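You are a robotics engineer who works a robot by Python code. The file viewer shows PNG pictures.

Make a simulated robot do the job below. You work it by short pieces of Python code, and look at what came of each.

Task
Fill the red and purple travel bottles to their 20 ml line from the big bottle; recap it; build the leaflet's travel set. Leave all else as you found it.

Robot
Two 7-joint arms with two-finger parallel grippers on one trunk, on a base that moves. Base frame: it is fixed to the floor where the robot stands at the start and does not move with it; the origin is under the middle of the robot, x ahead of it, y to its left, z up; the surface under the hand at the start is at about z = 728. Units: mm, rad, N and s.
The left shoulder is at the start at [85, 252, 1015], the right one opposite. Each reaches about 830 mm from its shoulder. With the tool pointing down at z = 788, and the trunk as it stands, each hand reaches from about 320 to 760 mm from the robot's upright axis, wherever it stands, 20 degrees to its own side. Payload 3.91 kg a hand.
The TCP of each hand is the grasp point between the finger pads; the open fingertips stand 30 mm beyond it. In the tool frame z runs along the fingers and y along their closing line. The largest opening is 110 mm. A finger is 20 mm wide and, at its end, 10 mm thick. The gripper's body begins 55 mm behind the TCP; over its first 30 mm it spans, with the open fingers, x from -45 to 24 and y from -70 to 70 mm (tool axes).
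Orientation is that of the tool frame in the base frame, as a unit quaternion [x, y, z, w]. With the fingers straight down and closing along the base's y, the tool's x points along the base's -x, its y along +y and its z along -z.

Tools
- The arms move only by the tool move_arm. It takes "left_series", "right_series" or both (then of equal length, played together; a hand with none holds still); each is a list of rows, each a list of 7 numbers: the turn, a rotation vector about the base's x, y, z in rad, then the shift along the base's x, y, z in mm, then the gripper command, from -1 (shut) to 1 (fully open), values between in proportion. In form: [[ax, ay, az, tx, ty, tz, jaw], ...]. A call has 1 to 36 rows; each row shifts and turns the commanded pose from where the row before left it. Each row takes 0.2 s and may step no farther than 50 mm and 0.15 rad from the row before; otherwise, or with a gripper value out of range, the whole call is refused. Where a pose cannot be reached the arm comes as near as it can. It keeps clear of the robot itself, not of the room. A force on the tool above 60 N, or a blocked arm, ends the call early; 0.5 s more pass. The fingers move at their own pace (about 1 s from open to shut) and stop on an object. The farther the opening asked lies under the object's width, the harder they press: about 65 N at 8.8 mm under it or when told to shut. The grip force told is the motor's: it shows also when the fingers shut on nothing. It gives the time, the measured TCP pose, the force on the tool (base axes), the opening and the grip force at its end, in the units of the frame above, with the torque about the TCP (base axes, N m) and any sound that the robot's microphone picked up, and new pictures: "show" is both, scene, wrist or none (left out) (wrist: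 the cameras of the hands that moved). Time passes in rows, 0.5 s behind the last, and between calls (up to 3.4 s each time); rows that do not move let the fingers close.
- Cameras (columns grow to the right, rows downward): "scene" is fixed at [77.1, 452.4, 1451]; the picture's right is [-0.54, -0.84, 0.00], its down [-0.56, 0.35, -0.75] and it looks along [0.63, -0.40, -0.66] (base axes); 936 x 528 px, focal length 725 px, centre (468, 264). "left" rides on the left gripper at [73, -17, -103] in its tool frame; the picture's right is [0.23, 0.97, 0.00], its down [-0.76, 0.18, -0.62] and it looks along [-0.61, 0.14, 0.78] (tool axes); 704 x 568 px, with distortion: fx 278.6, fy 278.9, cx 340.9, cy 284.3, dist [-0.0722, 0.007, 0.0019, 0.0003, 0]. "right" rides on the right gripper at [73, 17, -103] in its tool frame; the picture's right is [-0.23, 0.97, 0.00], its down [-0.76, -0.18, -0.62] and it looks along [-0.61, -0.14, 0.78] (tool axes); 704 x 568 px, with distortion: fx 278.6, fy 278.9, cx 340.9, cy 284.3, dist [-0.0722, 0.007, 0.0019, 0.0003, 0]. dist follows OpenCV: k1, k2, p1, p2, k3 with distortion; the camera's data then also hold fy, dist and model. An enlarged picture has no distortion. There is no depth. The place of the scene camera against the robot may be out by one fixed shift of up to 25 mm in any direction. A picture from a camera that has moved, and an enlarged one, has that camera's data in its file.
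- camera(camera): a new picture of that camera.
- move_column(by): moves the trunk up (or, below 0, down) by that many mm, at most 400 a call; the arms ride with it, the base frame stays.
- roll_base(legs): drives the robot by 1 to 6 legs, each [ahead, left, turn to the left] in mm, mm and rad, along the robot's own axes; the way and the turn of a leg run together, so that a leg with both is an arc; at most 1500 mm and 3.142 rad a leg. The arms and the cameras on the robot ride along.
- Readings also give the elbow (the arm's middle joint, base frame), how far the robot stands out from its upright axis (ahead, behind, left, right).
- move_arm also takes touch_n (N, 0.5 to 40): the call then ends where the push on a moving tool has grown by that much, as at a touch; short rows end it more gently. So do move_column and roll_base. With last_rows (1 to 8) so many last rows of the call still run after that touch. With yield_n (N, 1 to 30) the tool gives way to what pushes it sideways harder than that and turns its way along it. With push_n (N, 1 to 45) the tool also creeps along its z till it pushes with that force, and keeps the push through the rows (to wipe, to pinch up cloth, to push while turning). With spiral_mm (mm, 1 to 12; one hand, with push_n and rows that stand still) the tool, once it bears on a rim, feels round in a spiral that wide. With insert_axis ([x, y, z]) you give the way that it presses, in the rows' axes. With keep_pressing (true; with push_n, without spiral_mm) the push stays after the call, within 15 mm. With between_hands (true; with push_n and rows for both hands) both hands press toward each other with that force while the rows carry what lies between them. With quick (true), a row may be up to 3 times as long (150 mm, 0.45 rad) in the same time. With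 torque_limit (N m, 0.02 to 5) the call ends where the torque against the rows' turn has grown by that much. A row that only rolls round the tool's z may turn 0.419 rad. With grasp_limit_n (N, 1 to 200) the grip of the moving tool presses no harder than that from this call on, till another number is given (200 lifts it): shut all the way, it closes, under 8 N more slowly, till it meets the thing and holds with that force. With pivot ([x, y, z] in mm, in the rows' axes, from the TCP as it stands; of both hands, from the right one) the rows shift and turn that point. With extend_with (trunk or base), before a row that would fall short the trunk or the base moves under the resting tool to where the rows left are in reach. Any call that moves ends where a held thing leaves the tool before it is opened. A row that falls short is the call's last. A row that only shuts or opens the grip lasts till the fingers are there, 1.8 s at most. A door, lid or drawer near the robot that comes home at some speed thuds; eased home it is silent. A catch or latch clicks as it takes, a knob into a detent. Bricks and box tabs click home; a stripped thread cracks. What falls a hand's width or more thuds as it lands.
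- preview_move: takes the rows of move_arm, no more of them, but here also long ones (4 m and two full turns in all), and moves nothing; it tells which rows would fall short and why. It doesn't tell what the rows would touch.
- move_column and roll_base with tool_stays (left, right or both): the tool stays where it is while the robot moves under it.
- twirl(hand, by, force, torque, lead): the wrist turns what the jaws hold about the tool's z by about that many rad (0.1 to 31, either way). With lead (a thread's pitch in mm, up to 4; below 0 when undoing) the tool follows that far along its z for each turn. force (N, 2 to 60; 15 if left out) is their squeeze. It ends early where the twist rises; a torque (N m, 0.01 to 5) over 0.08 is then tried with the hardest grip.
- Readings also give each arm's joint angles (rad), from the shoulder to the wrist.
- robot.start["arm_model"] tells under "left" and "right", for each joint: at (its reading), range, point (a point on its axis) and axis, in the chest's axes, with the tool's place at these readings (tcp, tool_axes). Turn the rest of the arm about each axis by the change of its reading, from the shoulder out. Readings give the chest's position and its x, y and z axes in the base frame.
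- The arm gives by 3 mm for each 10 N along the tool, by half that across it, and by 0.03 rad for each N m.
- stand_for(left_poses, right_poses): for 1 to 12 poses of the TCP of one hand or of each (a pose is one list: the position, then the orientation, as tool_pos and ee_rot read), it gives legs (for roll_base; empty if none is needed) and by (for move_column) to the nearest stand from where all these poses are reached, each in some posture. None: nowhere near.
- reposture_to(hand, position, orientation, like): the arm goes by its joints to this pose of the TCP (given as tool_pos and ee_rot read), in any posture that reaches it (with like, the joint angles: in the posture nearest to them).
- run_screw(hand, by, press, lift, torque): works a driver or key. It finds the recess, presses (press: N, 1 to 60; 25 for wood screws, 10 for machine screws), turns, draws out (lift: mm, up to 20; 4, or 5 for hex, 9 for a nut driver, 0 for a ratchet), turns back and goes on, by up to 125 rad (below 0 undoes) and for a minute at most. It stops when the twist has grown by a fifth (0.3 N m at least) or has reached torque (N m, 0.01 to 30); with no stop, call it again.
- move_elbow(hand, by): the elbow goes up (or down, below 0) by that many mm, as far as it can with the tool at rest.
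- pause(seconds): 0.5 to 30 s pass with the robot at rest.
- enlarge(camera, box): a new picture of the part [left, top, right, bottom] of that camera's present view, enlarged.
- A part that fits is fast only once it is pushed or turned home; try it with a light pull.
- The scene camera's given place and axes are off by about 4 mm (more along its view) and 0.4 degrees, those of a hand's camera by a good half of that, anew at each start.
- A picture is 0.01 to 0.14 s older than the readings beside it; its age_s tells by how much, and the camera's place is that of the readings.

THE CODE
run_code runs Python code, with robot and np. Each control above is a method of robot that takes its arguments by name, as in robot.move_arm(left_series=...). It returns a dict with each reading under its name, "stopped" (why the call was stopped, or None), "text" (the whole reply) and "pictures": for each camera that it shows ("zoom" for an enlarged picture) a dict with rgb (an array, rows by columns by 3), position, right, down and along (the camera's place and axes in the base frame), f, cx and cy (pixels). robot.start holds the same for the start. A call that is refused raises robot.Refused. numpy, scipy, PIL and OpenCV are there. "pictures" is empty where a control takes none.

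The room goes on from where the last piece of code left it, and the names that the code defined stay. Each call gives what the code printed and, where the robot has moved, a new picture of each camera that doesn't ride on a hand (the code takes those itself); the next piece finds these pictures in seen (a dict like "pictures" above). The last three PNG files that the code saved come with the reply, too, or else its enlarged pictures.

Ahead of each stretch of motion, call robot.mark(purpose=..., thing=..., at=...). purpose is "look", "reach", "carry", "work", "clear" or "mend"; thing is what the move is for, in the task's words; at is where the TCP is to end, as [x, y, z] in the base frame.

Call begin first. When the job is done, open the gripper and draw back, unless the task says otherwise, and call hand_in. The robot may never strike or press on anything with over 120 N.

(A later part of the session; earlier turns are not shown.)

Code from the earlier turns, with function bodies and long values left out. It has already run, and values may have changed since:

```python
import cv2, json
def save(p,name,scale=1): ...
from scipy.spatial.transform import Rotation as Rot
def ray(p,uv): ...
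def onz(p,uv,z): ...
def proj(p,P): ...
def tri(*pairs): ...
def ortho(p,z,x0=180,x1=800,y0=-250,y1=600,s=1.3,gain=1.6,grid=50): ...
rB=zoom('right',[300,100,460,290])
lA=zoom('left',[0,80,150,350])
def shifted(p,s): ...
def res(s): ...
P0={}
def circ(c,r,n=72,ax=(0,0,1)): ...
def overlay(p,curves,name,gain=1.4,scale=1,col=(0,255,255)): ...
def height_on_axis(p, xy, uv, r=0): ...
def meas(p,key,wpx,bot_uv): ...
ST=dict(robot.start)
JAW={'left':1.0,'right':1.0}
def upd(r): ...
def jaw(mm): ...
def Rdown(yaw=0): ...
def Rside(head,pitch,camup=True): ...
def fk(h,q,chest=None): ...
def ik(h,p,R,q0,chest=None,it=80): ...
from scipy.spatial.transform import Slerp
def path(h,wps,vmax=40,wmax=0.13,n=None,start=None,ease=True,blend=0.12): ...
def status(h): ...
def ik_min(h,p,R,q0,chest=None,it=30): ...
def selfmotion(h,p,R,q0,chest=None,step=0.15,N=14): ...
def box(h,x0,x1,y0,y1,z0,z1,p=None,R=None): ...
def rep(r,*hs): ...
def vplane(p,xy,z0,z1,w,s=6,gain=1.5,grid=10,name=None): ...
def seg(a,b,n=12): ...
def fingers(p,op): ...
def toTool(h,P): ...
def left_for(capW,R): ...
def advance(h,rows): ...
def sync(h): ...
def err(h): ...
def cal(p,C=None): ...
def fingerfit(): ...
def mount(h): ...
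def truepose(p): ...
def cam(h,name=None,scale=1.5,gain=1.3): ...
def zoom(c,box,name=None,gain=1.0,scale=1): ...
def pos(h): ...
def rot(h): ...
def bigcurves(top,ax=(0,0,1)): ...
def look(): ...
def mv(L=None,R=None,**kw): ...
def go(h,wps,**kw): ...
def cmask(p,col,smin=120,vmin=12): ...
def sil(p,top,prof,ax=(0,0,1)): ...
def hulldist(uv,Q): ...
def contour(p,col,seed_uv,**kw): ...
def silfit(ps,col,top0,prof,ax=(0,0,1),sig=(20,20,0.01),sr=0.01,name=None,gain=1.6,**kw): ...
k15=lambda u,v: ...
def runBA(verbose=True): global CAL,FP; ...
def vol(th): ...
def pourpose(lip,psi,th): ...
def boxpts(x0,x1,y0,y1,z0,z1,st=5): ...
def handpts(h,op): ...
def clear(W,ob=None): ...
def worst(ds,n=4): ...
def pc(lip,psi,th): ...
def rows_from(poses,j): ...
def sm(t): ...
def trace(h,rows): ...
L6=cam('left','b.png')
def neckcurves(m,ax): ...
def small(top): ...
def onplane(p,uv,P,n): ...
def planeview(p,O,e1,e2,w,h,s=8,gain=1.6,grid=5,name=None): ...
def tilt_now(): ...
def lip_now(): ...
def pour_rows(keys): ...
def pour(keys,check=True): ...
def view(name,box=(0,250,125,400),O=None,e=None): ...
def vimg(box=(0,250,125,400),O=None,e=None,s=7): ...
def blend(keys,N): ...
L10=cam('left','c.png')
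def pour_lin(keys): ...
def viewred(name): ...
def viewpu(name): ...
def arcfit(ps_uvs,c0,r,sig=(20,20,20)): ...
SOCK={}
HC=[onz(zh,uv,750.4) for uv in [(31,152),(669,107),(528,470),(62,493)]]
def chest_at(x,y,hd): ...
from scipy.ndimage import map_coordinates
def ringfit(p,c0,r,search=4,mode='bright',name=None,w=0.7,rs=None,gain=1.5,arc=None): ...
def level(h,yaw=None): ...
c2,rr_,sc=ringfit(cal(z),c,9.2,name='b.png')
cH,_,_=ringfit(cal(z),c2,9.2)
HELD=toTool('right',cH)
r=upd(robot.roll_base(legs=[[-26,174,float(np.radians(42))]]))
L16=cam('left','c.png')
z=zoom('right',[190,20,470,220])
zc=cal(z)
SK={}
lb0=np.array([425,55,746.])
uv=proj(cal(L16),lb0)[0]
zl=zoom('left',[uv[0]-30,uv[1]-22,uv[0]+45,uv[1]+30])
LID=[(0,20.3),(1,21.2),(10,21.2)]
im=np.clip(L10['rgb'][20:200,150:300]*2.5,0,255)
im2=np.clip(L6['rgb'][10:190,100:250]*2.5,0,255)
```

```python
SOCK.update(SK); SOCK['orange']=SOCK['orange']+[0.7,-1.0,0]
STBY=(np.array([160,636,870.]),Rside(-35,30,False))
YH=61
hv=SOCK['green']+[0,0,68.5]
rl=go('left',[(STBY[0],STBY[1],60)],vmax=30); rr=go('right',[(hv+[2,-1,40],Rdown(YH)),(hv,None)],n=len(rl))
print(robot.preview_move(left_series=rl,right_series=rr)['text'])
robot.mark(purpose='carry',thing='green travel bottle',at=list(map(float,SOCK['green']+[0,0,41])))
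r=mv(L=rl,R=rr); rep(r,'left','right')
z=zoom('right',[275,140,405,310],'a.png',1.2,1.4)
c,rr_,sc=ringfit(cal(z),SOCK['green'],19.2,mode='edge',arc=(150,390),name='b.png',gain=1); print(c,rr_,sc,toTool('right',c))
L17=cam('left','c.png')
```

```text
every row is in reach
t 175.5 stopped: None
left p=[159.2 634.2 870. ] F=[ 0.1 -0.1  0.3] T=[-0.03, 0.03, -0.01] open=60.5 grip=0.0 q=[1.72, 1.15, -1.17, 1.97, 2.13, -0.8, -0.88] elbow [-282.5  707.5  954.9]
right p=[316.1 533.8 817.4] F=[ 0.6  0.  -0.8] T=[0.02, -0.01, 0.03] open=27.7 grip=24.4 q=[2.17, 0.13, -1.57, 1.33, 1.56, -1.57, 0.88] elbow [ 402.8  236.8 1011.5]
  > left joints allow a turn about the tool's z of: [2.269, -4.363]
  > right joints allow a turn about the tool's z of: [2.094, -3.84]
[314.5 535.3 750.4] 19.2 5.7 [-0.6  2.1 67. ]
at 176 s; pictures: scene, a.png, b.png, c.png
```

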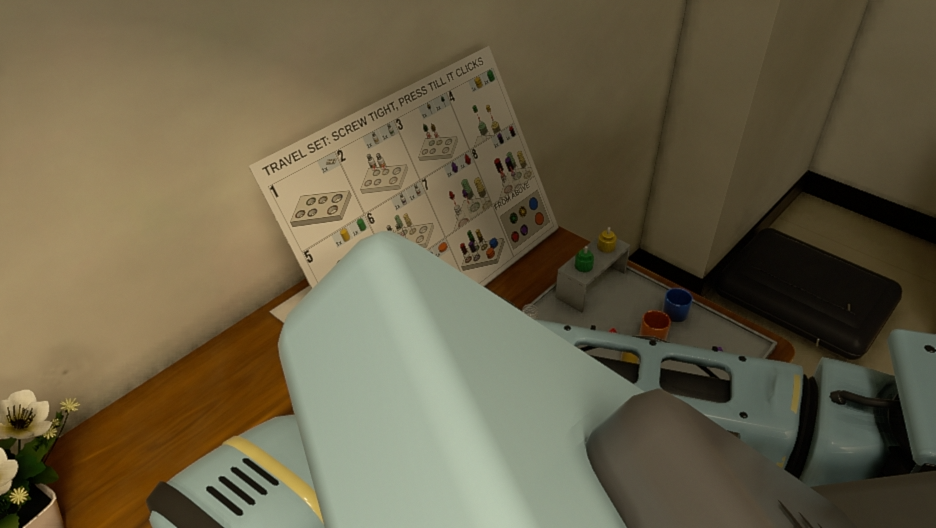

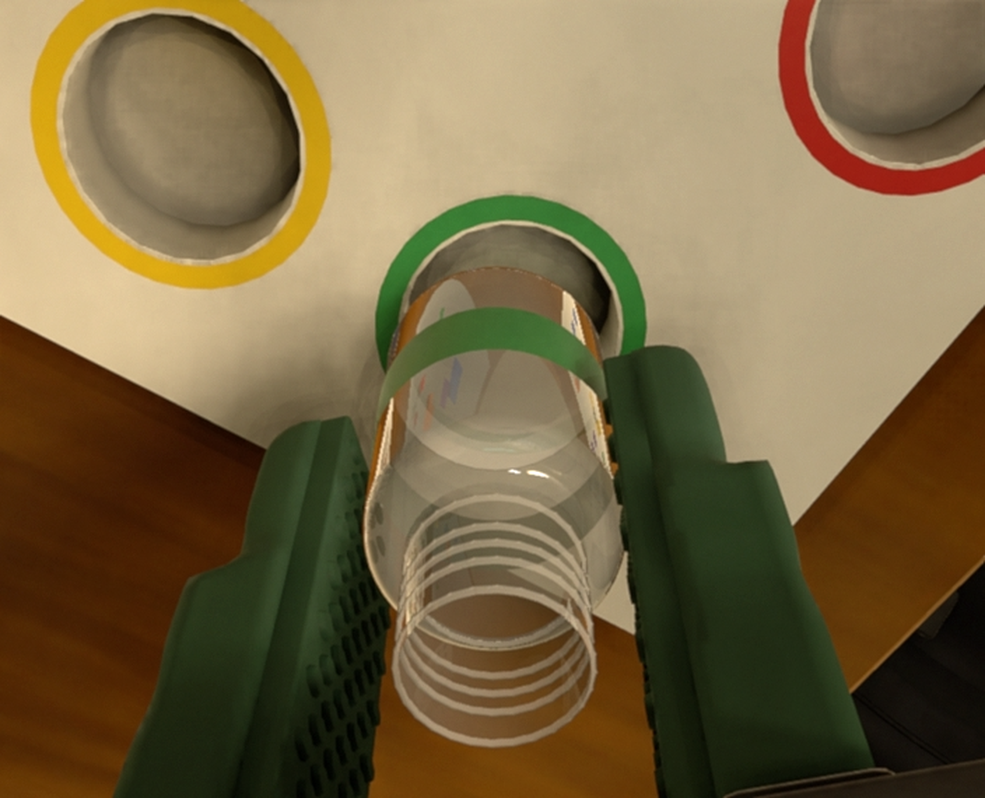

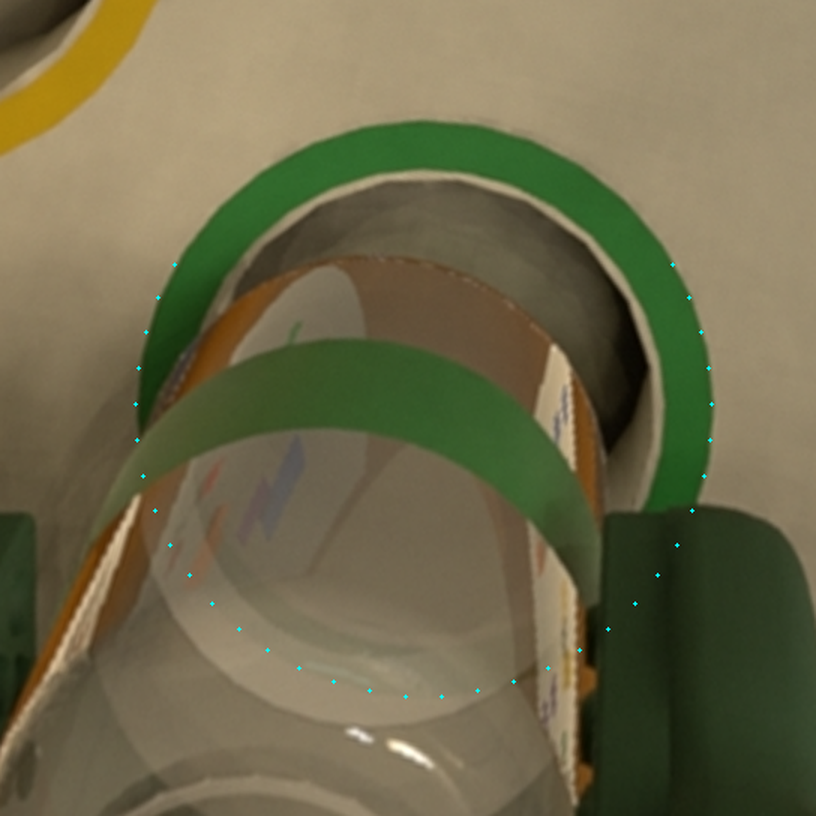

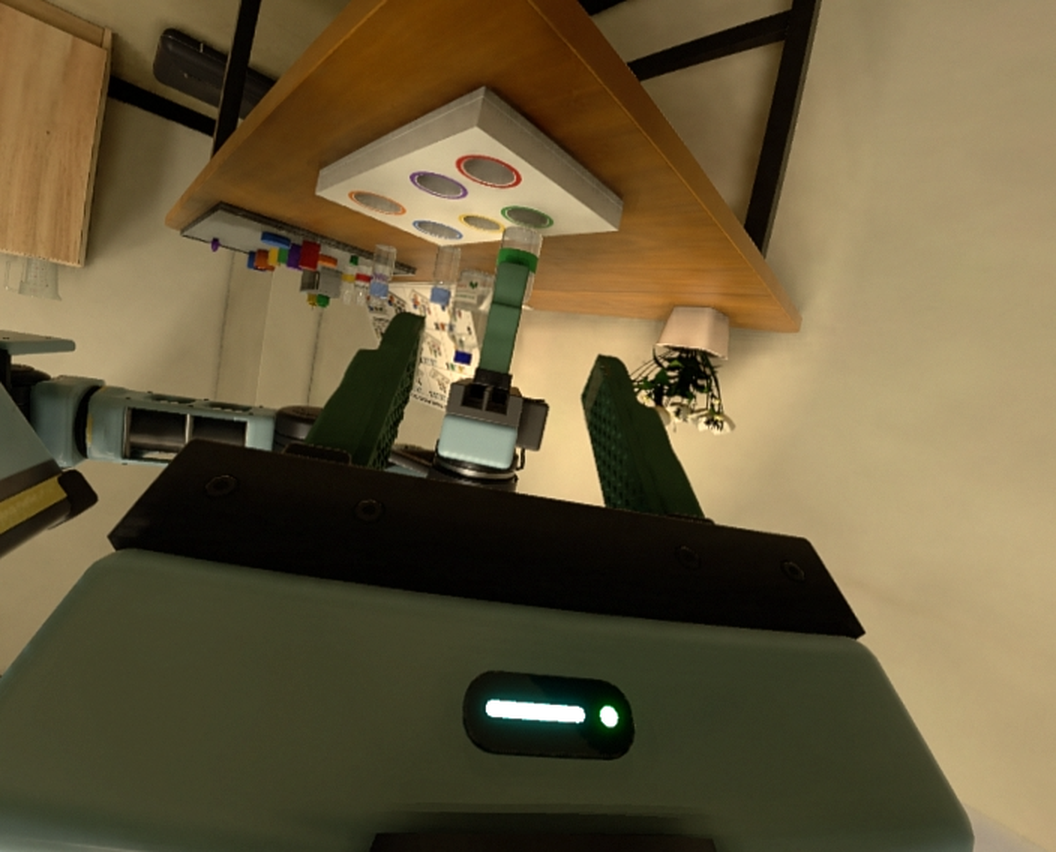

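```python
c,rr_,sc=ringfit(cal(z),SOCK['green'],19.2,mode='edge',arc=(-20,185),gain=1); print(c,rr_,sc,toTool('right',c))
def side(P,z0,z1,w=28,name='a.png',s=12,gain=1.6,grid=5):
    L=cal(cam('left')); P=np.array(P,float)
    uv=proj(L,[[P[0]+a,P[1]+b,zz] for a in (-w*.75,w*.75) for b in (-w*.75,w*.75) for zz in (z0,z1)])
    lo,hi=uv.min(0)-2,uv.max(0)+2
    zl=cal(zoom('left',[max(lo[0],0),max(lo[1],0),min(hi[0],704),min(hi[1],568)]))
    im,e,d=vplane(zl,P,z0,z1,w,s=s,gain=gain,grid=grid,name=name)
    return zl,np.r_[e,0],im
zl,e,_=side(SOCK['green'],735,805); print(e,rot('right').inv().apply(e))
```

```text
[314.4 535.2 750.4] 19.1 10.8 [-0.5  2.2 67. ]
[-0.5 -0.9  0. ] [1. 0. 0.]
at 176 s; pictures: a.png
```

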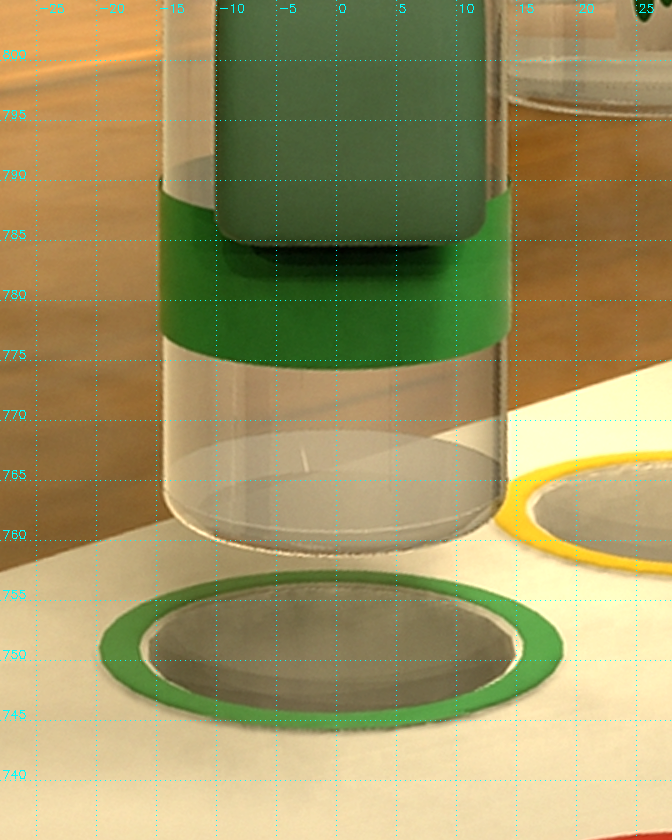

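```python
def descend(dx,dy,dist,first=4,step=4.0,touch=4,j=None,fine=0,**kw):
    """shift by dx,dy (tool axes) during the first few mm, then straight down until touch"""
    j=JAW['right'] if j is None else j
    d=rot('right').apply([dx,dy,0]); rows=[[0,0,0,d[0]*.6,d[1]*.6,-first*.4,j],[0,0,0,d[0]*.4,d[1]*.4,-first*.6,j]]
    n=int(np.ceil((dist-first-fine)/step)); rows+=[[0,0,0,0,0,-(dist-first-fine)/n,j]]*n
    if fine: m=int(np.ceil(fine/1.5)); rows+=[[0,0,0,0,0,-fine/m,j]]*m
    z0=pos('right')[2]; r=mv(R=[[float(x) for x in q] for q in rows],touch_n=touch,**kw)
    print('went down %.1f'%(z0-pos('right')[2]),'| F',np.array(ST['right_ft_force']),'|',(r['stopped'] or 'no touch')[:40],'|',sounds(r)); return r
def sounds(r): return [l for l in r['text'].split('\n') if 'sound' in l or 'heard' in l or 'click' in l or 'went since' in l]
r=descend(-0.3,2.1,35,fine=6,touch=5); rep(r,'right')
zl,e,_=side(SOCK['green'],735,805); z=zoom('right',[275,140,405,310],'b.png',1.2,1.2)
```

```text
went down 23.7 | F [-0.1 -1.   0.6] | stopped in row 10 (right hand): the forc | []
t 178.0 stopped: stopped in row 10 (right hand): the force on the tool changed by as much as was asked; the commanded pose now lies on the row's line, as far along as the tool got
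right p=[314.9 535.5 793.7] F=[-0.1 -1.   0.6] T=[-0.09, -0.02, 0.01] open=27.7 grip=24.8 q=[2.12, 0.12, -1.58, 1.31, 1.52, -1.54, 0.88] elbow [397.8 241.5 995.2]
  > right joints allow a turn about the tool's z of: [2.094, -3.84]
  > stopped in row 10 (right hand): the force on the tool changed by as much as was asked; the commanded pose now lies on the row's line, as far along as the tool got
at 178 s; pictures: scene, a.png, b.png
```

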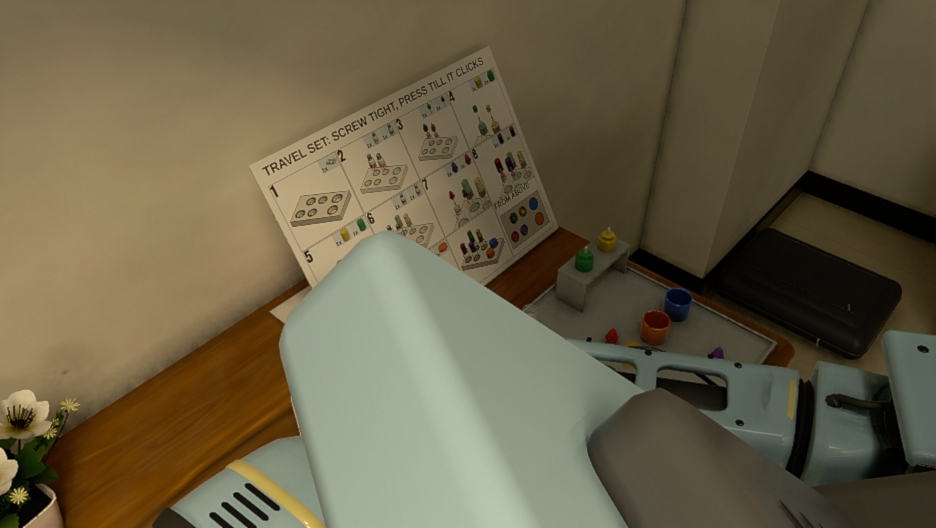

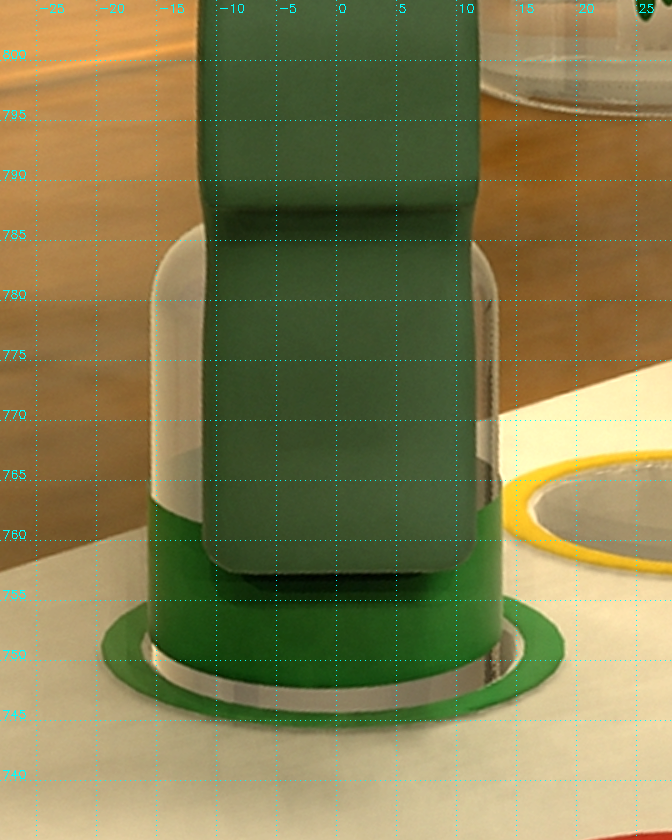

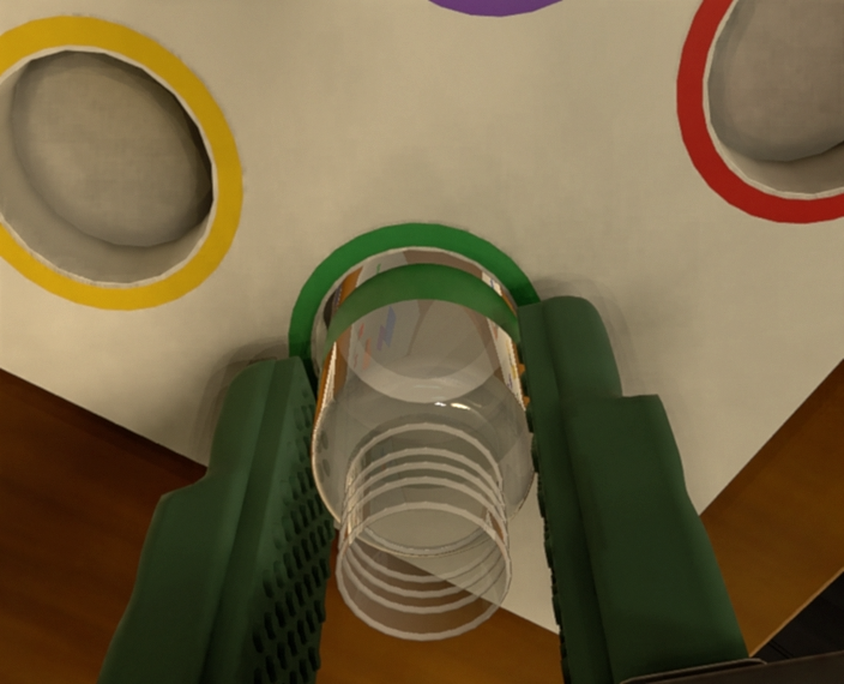

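```python
robot.mark(purpose='work',thing='green travel bottle into its socket',at=list(map(float,pos('right')+[0,0,-5])))
z0=pos('right')[2]
r=mv(R=[[0]*6+[-1.0]]*6,push_n=18); print(r['text']); print('down',z0-pos('right')[2])
zl,e,_=side(SOCK['green'],735,805)
```

```text
clock: 179.4
left_tool_pos: [159.0, 633.2, 870.1]
left_ee_rot: [0.258, 0.826, -0.151, 0.478]
left_ft_force: [0.3, -0.2, 0.2]
left_mean force: [0.06, 0.15, 0.01]
left_ft_torque: [0.03, -0.02, 0.01]
left_opening: 60.5
left_grasp_force: 0.0
left_joint angles: [1.719, 1.154, -1.168, 1.965, 2.129, -0.796, -0.878]
left_elbow: [-284.4, 707.6, 957.4]
right_tool_pos: [316.1, 536.8, 793.7]
right_ee_rot: [-0.507, 0.862, 0.0, 0.002]
right_ft_force: [0.1, -4.9, 17.2]
right_mean force: [0.67, -3.44, 15.03]
right_ft_torque: [-0.09, -0.07, 0.05]
right_opening: 27.7
right_grasp_force: 24.7
right_joint angles: [2.119, 0.117, -1.58, 1.312, 1.511, -1.538, 0.876]
right_elbow: [399.7, 238.4, 992.4]
right joints allow a turn about the tool's z of: [2.094, -3.84]
trunk travel left (down, up): [-274.0, 240.0]
robot x, y, heading: [-90.0, 148.4, 0.747]
stands out: [606.0, 320.0, 619.0, 324.0]
chest position: [-35.9, 195.2, 1026.1]
chest axes: [[0.6034, 0.5558, -0.5719], [-0.6773, 0.7357, 0.0003], [0.4209, 0.3872, 0.8203]]
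down 0.22380539525431686
at 179 s; pictures: scene, a.png
```

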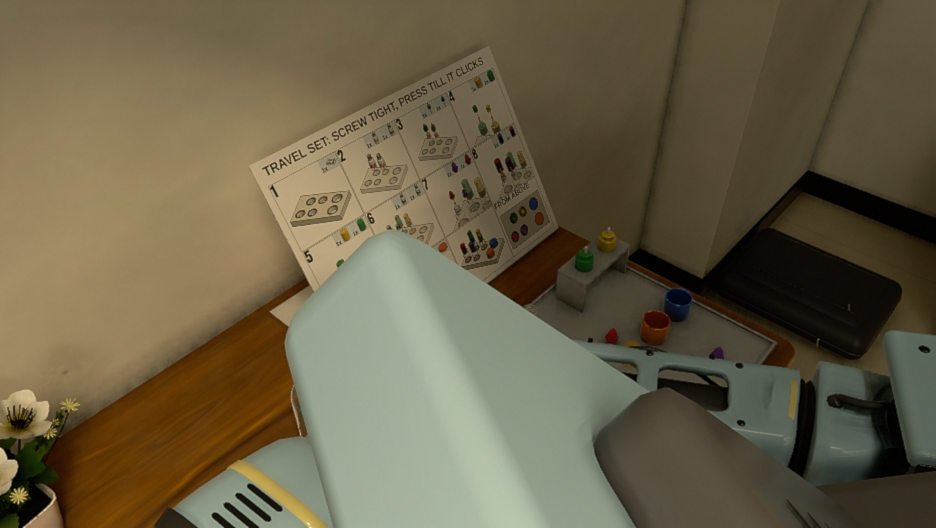

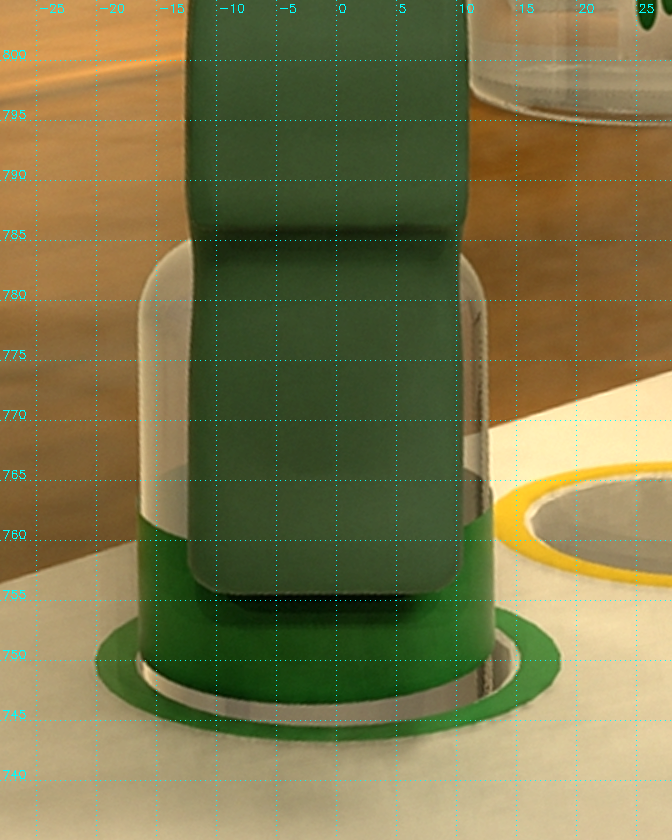

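```python
z=zoom('right',[190,110,330,250]); zc=cal(z)
cy,rr_,sc=ringfit(zc,SOCK['yellow']+[0,0,-3],19.4,mode='edge'); print(cy,rr_,sc)
overlay(zc,[circ(cy,15.2,40)]+[circ(cy-[0,0,d],15.2,40) for d in (13,18)],'a.png',1.3,1.6)
save(np.clip(z['rgb']*1.3,0,255),'b.png',1.6)
zl2=cal(zoom('left',[270,40,380,140])); vplane(zl2,HC[1]+[.6,-1,0],715,760,25,s=14,grid=5,name='c.png');
```

```text
[331.3 488.4 747.4] 19.7 9.2
at 179 s; pictures: a.png, b.png, c.png
```

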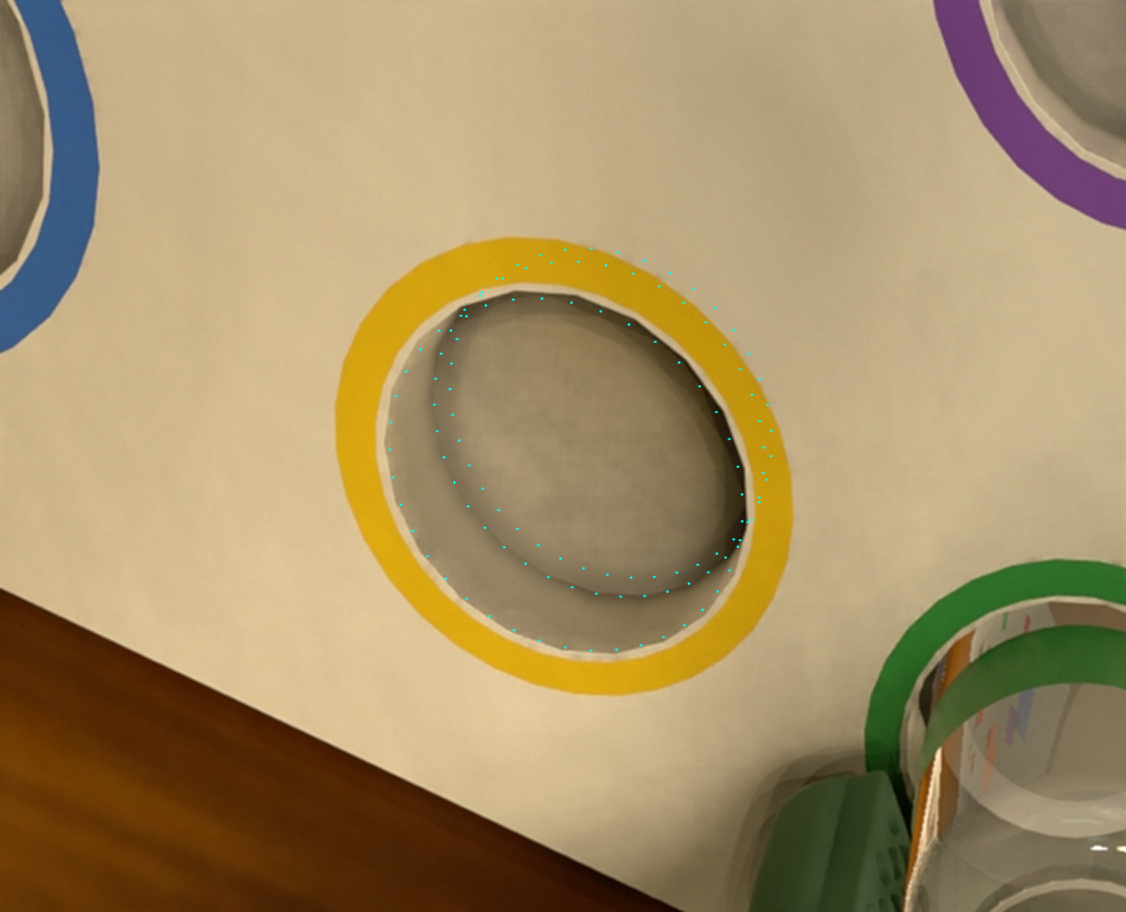

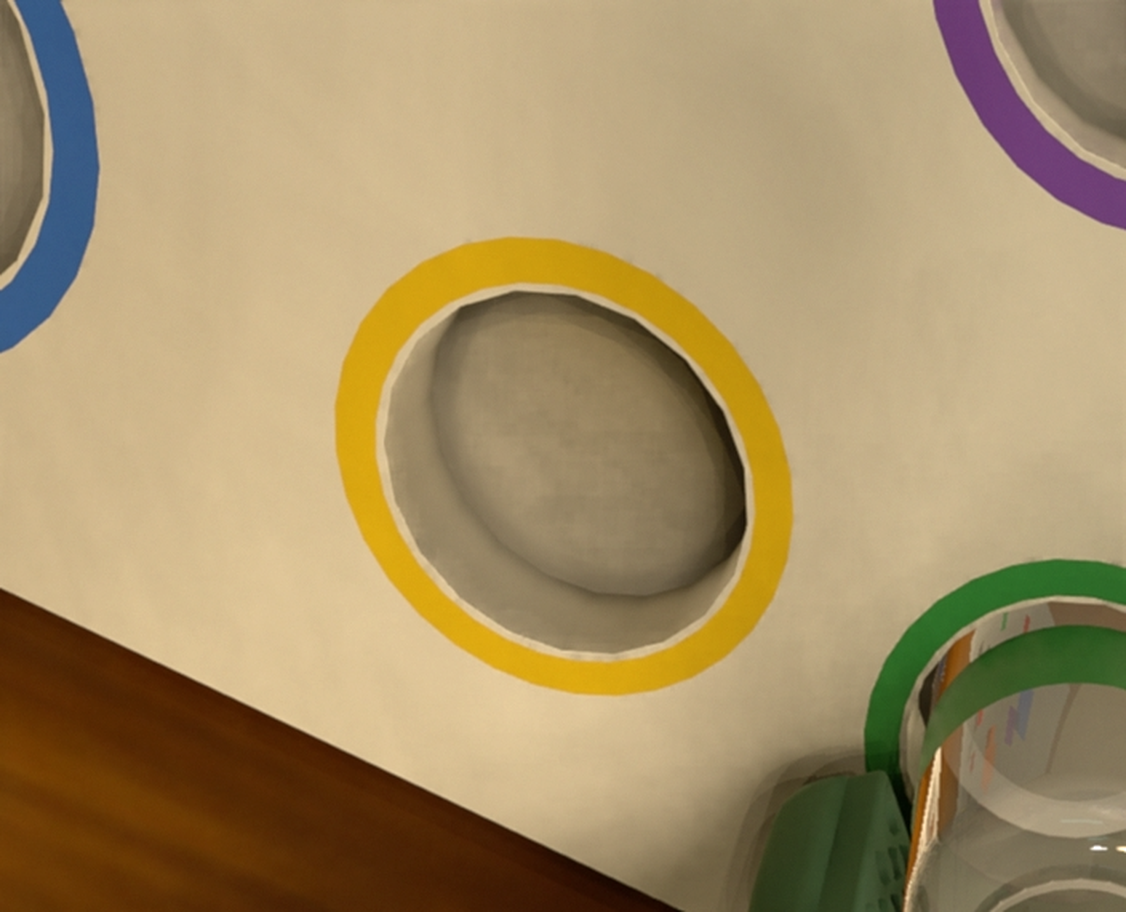

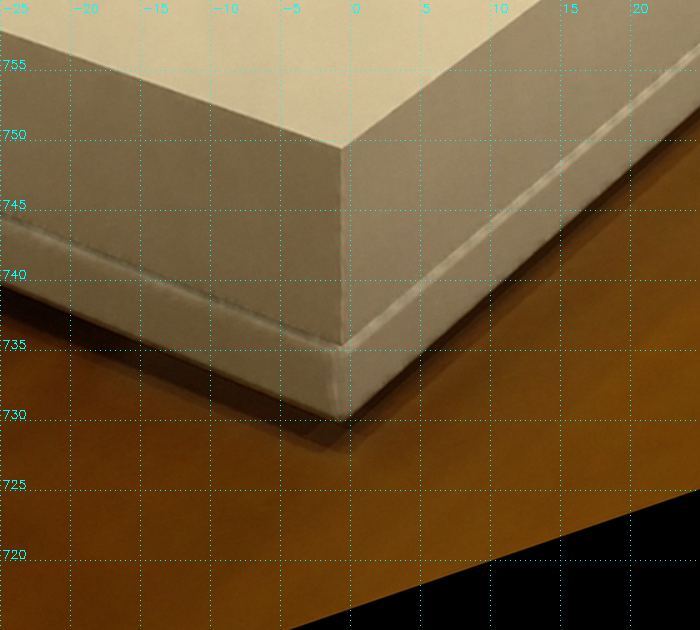

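```python
def bandgap(name=None):
    zl,e,im=side(SOCK['green'],738,770,name=name); return im
i0=bandgap()
r=mv(R=[[0,0,0,0,-0.5,2.5,-1.0],[0,0,0,0,-0.3,2.0,-1.0]]+[[0]*6+[-1.0]]*3); rep(r,'right'); print(ST['right_mean force'])
i1=bandgap(); save(np.vstack([i0,i1]),'a.png')
```

```text
t 180.5 stopped: None
right p=[315.1 536.9 793.5] F=[ 1.  -0.9  8.2] T=[0.03, -0.03, -0.02] open=27.7 grip=24.4 q=[2.12, 0.12, -1.58, 1.32, 1.51, -1.54, 0.88] elbow [399.9 239.6 993.2]
  > right joints allow a turn about the tool's z of: [2.094, -3.84]
[0.86, -0.6, 8.5]
at 181 s; pictures: scene, a.png
```

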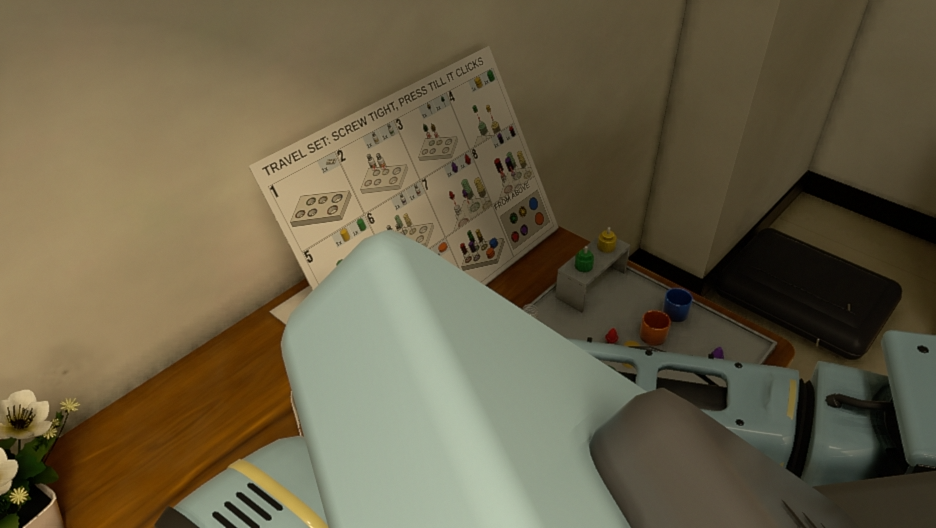

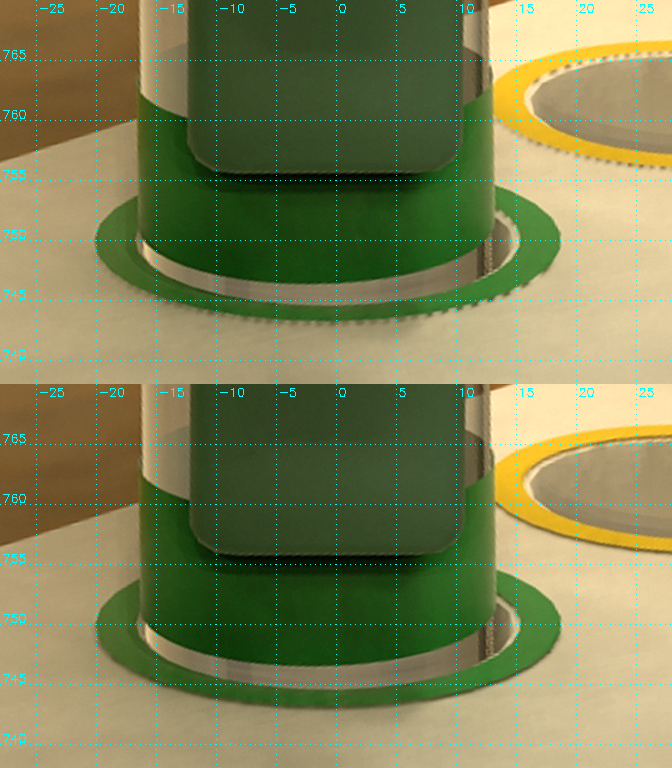

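```python
r=mv(R=[[0,0,0,0,0,3.5,-1.0],[0,0,0,0,0,3.5,-1.0]]+[[0]*6+[-1.0]]*3); rep(r,'right'); print(ST['right_mean force'])
i1=bandgap(); save(np.vstack([i0,i1]),'a.png')
```

```text
t 181.6 stopped: None
right p=[314.1 534.3 794.7] F=[0.4 0.3 0. ] T=[-0.01, 0.03, -0.01] open=27.7 grip=24.3 q=[2.12, 0.12, -1.57, 1.32, 1.52, -1.55, 0.88] elbow [397.7 244.7 992.3]
  > right joints allow a turn about the tool's z of: [2.094, -3.84]
[0.18, -0.1, -0.29]
at 182 s; pictures: scene, a.png
```

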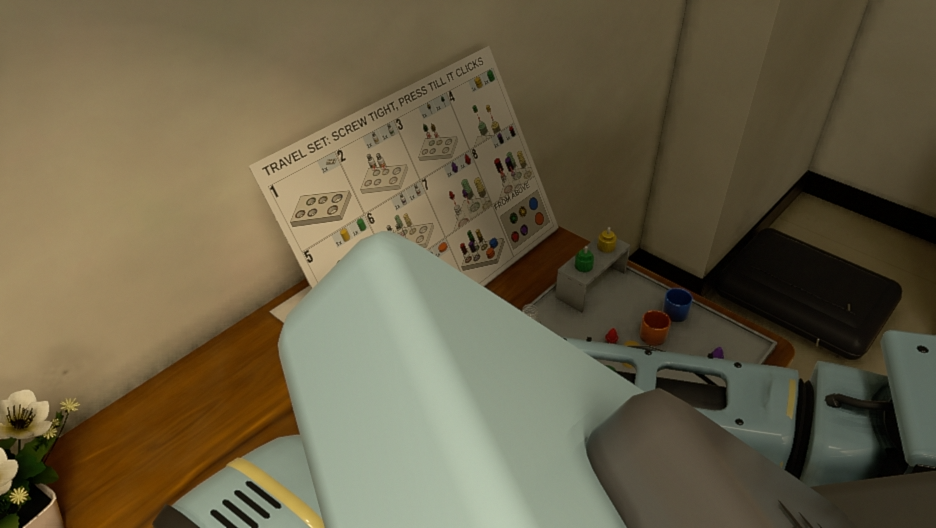

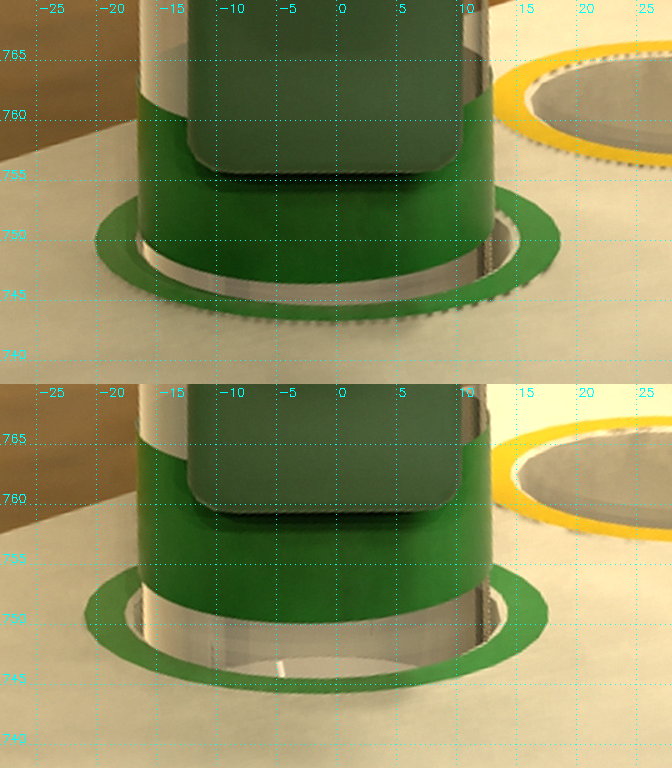

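```python
from scipy.optimize import minimize
def ringfit(p,c0,r,search=4,mode='bright',name=None,w=0.7,gain=1.5,arc=None,depth=False):
    c0=np.array(c0,float); s=10; W=r+search+4
    ex_=p['tR'].apply([0,1,0]); ex_[2]=0; ex_/=np.linalg.norm(ex_); ey_=np.array([-ex_[1],ex_[0],0])
    im=planeview(p,c0,ex_,ey_,(-W,W),(-W,W),s=s,gain=1,grid=0).astype(float)
    g=cv2.GaussianBlur(im,(0,0),1.2); t=np.linspace(0,2*np.pi,120,endpoint=False) if arc is None else np.radians(np.linspace(arc[0],arc[1],100))
    def samp(cx,cy,rr): return np.stack([map_coordinates(g[...,k],[(W-cy-rr*np.sin(t))*s,(W+cx+rr*np.cos(t))*s],order=1) for k in range(3)],1)
    def score(cx,cy,rr):
        if mode=='bright': v=samp(cx,cy,rr).sum(1)-0.5*(samp(cx,cy,rr+w).sum(1)+samp(cx,cy,rr-w).sum(1))
        else: v=np.linalg.norm(samp(cx,cy,rr+0.25)-samp(cx,cy,rr-0.25),axis=1)
        return np.mean(np.sign(v)*np.sqrt(np.abs(v)))
    best=max((score(x,y,r),x,y,r) for x in np.arange(-search,search+.01,0.33) for y in np.arange(-search,search+.01,0.33))
    x0=np.array(best[1:]); o=minimize(lambda v:-score(*v),x0,method='Nelder-Mead',options=dict(initial_simplex=np.vstack([x0,x0+0.15*np.eye(3)]),xatol=0.005,fatol=1e-3))
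    x,y,rr=o.x
    if name:
        I=np.clip(im*gain,0,255).astype(np.uint8)
        for a in t[::3]: cv2.circle(I,(int((W+x+rr*np.cos(a))*s),int((W-y-rr*np.sin(a))*s)),1,(0,255,255),-1)
        save(I,name,1.2)
    c=c0+x*ex_+y*ey_
    if depth: c=p['position']+(c-p['position'])*r/rr
    return c,round(rr,2),round(-o.fun,1)
def zoomat(h,P,rad,name=None,gain=1.5,scale=1):
    p=cal(cam(h)); uv=proj(p,P)[0]; d=np.linalg.norm(np.array(P)-p['position']); k=max(rad/d*278,47)
    return cal(zoom(h,[max(uv[0]-k,0),max(uv[1]-k,0),min(uv[0]+k,704),min(uv[1]+k,568)],name,gain,scale))
def travel(goal,yaw,op=None,up=50,zc=None,pre=None,vmax=42,L=None,drop=22,**kw):
    """right hand: straight up, across in one flowing arc, down to goal"""
    p=pos('right'); goal=np.array(goal,float); pre=pre or []; j0=pre[-1][6] if pre else JAW['right']
    p1=p+sum((np.array(q[3:6]) for q in pre),np.zeros(3)); a=p1+[0,0,up]
    zc=max(a[2],goal[2]+drop)+12 if zc is None else zc
    mid=(a+goal)/2; mid[2]=zc; R1=Rdown(yaw); Rm=Slerp([0,1],Rot.from_quat([rot('right').as_quat(),R1.as_quat()]))(0.5)
    d=goal-a; d[2]=0; d=d/np.linalg.norm(d)
    wps=[(a,None,None),(mid,Rm,op),(goal+[0,0,drop]-d*min(14,drop),R1,op),(goal,R1,op)]
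    rows=pre+path('right',wps,start=(p1,rot('right'),j0),vmax=vmax)
    t=robot.preview_move(right_series=rows,**({'left_series':L+[[0]*6+[L[-1][6]]]*(len(rows)-len(L))} if L and len(L)<=len(rows) else {}))['text']
    if 'every row' not in t: print(t); raise RuntimeError('reach')
    r=mv(R=rows,L=L,**kw)
    if r['stopped']: print('STOPPED',r['stopped'])
    return r
robot.mark(purpose='carry',thing='green travel bottle',at=list(map(float,pos('right')+[0,0,-3])))
r=mv(R=[[0,0,0,0,0,-1.6,-1.0]]*2)
yb=P0['b_yel_top'].copy(); yb[2]=802.8
robot.mark(purpose='reach',thing='yellow travel bottle',at=list(map(float,yb+[0,0,-9])))
r=travel(yb+[0,0,45],YH,op=38,up=52,pre=[[0]*6+[jaw(38)]]*2,zc=885); rep(r,'right')
z=zoomat('right',yb,24); c,rr_,sc=ringfit(z,yb,9.3,name='a.png'); print(c,rr_,sc,toTool('right',c))
R18=cam('right','b.png'); side(SOCK['green'],735,810,name='c.png');
```

```text
t 187.0 stopped: None
right p=[593.9  26.  846.3] F=[-0.1  0.2  0. ] T=[0.05, -0.01, 0.01] open=38.2 grip=0.1 q=[2.03, 1.58, -1.36, 1.79, 1.58, -1.62, -0.11] elbow [ 391.2 -207.7 1021.4]
  > right joints allow a turn about the tool's z of: [2.967, -2.793]
[591.8  25.1 802.8] 9.31 7.4 [ 1.7  1.5 43.5]
at 187 s; pictures: scene, a.png, b.png, c.png
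```

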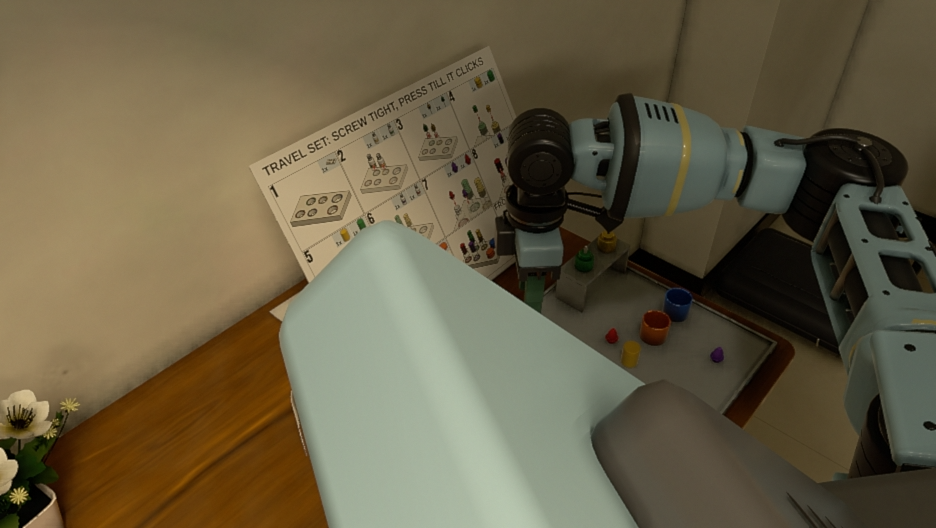

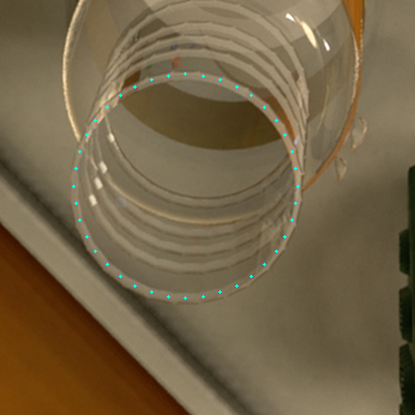

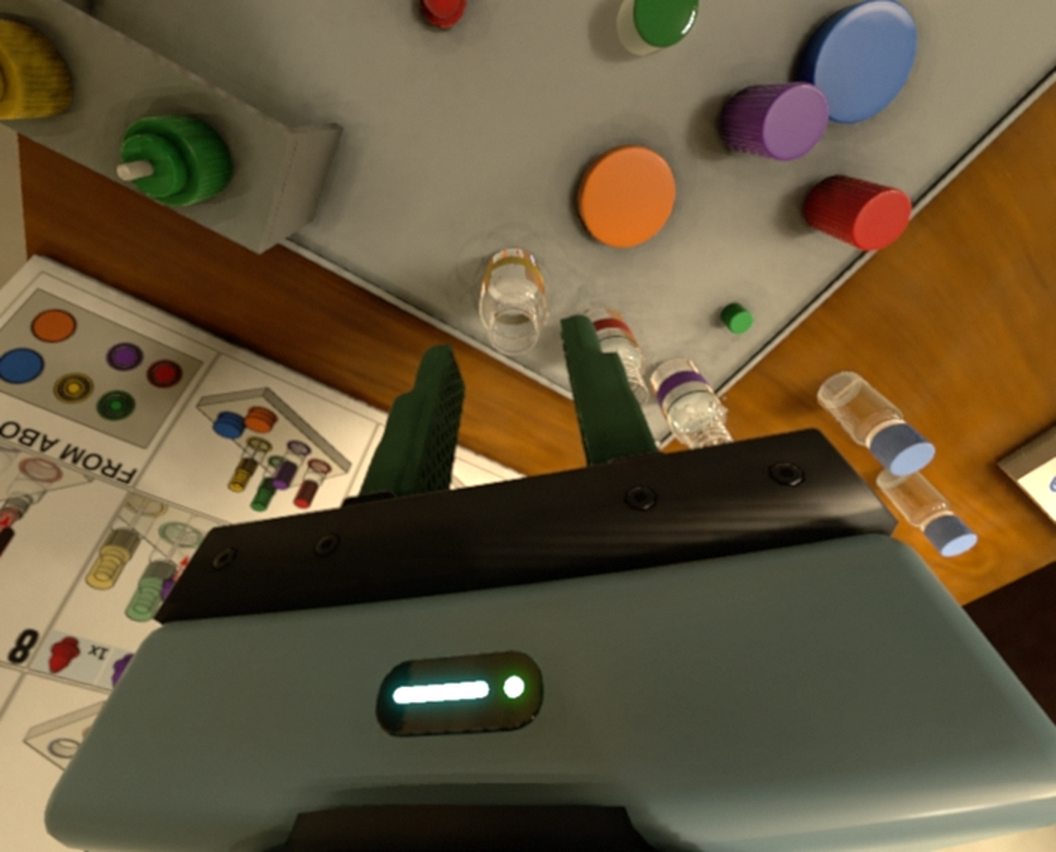

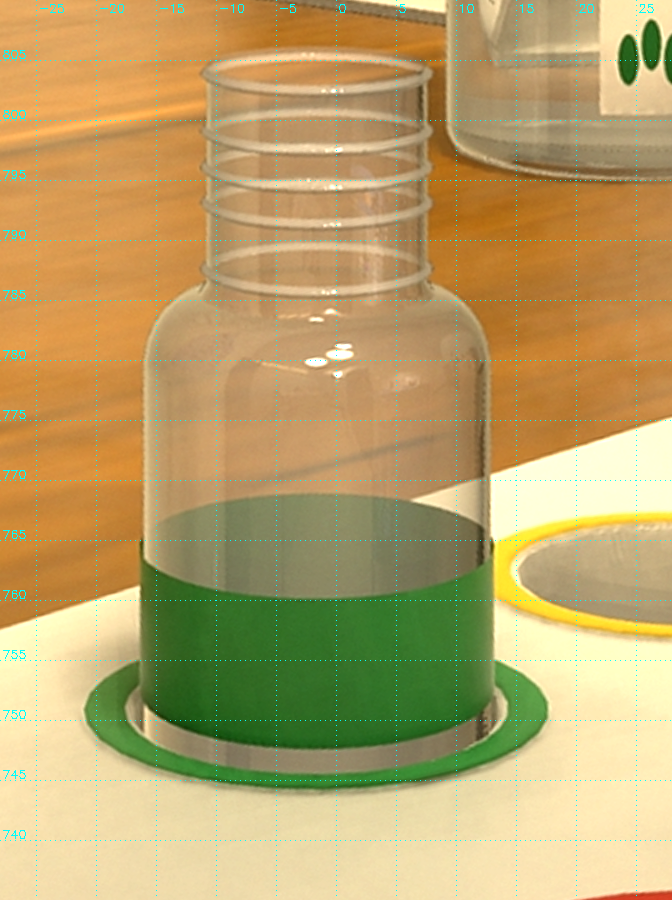

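```python
def grab(tg,force=25,yaw=None,vmax=13,lat=8):
    """right hand: centre within the first mm, go straight down to tg and close"""
    p=pos('right'); tg=np.array(tg,float); dz=p[2]-tg[2]
    rows=go('right',[(np.r_[tg[:2],p[2]-min(lat,dz*0.5)],level('right',yaw)),(tg,None)],vmax=vmax)
    r=mv(R=rows+[[0]*6+[rows[-1][6]],[0]*6+[-1.0]],grasp_limit_n=force)
    print('grab',status('right'),r['stopped']); return r
grab(c+[0,0,-9])
z=zoomat('right',c,24); cH,rr_,_=ringfit(z,pos('right')+[0,0,9],9.3,depth=True); print('rim in tool',toTool('right',cH),rr_)
robot.mark(purpose='carry',thing='yellow travel bottle',at=list(map(float,SOCK['yellow']+[0,0,43])))
r=travel(SOCK['yellow']+[0,0,66],YH,up=80,zc=900,drop=62); rep(r,'right')
z=zoomat('right',SOCK['yellow'],34); c,rr_,sc=ringfit(z,SOCK['yellow']+[0,0,-3],19.45,mode='edge',arc=(-20,185),name='b.png',gain=1.1); print(c,rr_,sc,toTool('right',c))
side(SOCK['yellow'],735,805);
```

```text
grab right p=[588.6  26.6 794. ] F=[ 0.4 -1.   0.7] T=[-0.03, 0.04, 0.01] open=27.6 grip=25.1 q=[1.93, 1.58, -1.42, 1.8, 1.55, -1.47, -0.1] None
rim in tool [ 0.3  0.1 -9.1] 9.31
t 194.2 stopped: None
right p=[329.4 485.9 816.6] F=[ 0.1 -0.2  0.5] T=[-0.03, -0.02, -0.01] open=27.6 grip=24.3 q=[2.07, 0.28, -1.45, 1.54, 1.46, -1.66, 0.94] elbow [430.4 197.9 985.1]
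  > right joints allow a turn about the tool's z of: [2.094, -3.84]
[330.6 486.8 747.4] 19.47 8.4 [-1.3 -0.6 69.2]
at 194 s; pictures: scene, b.png, a.png
```

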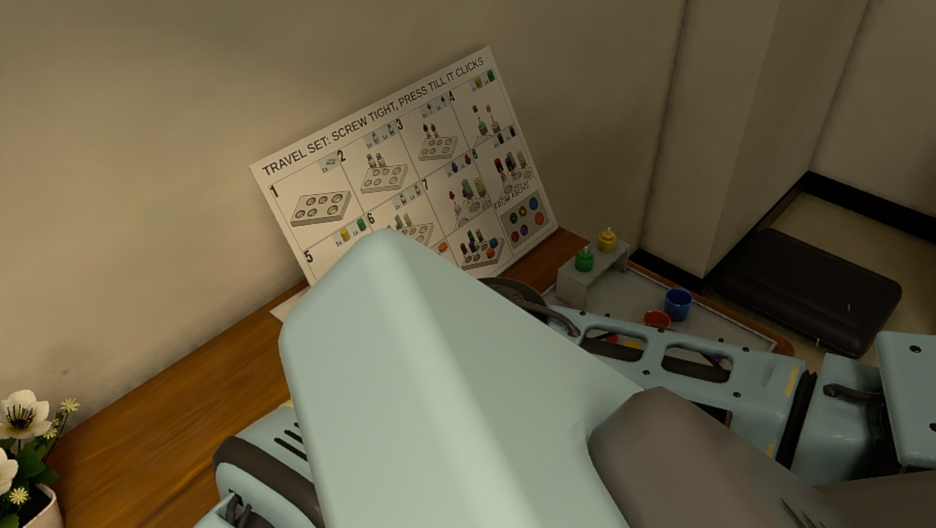

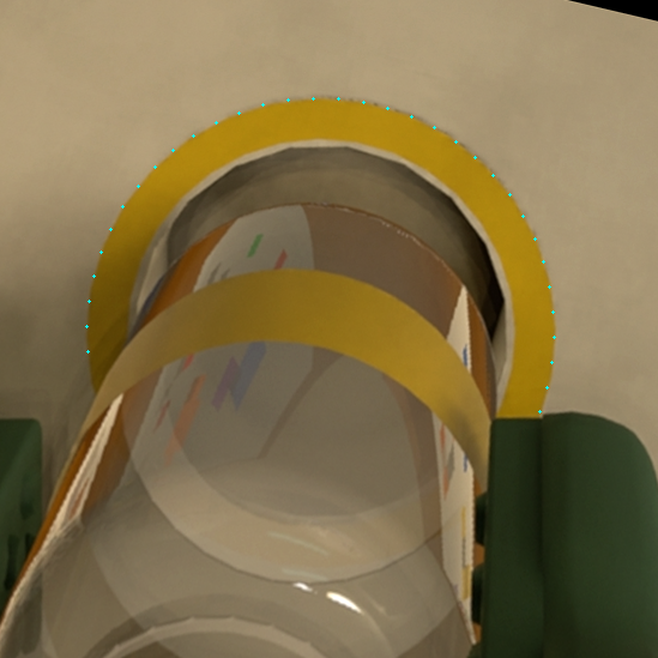

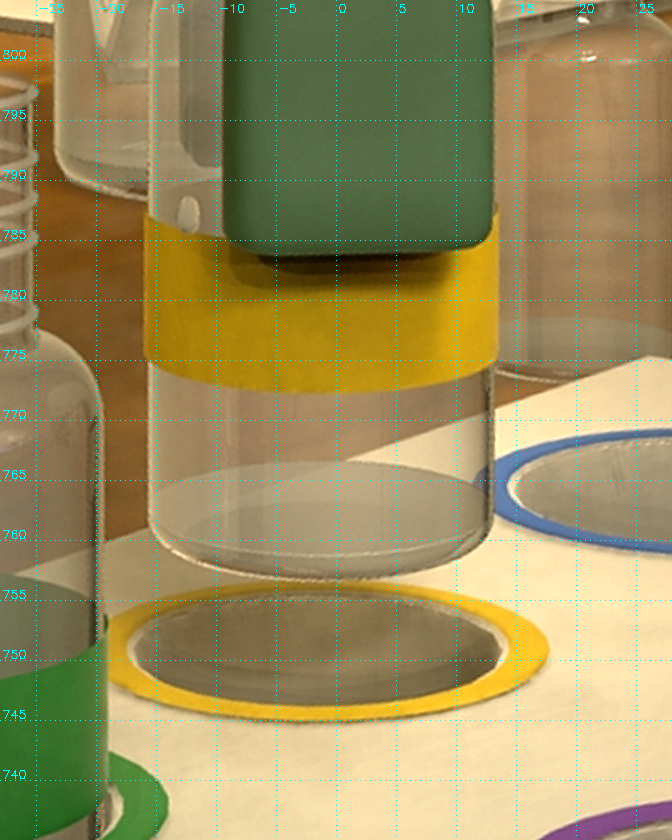

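```python
r=descend(-0.6,-0.6,28,fine=6,touch=4); side(SOCK['yellow'],735,805);
```

```text
went down 13.4 | F [-0.4  0.5  0.2] | stopped in row 7 (right hand): the force | []
at 196 s; pictures: scene, a.png
```

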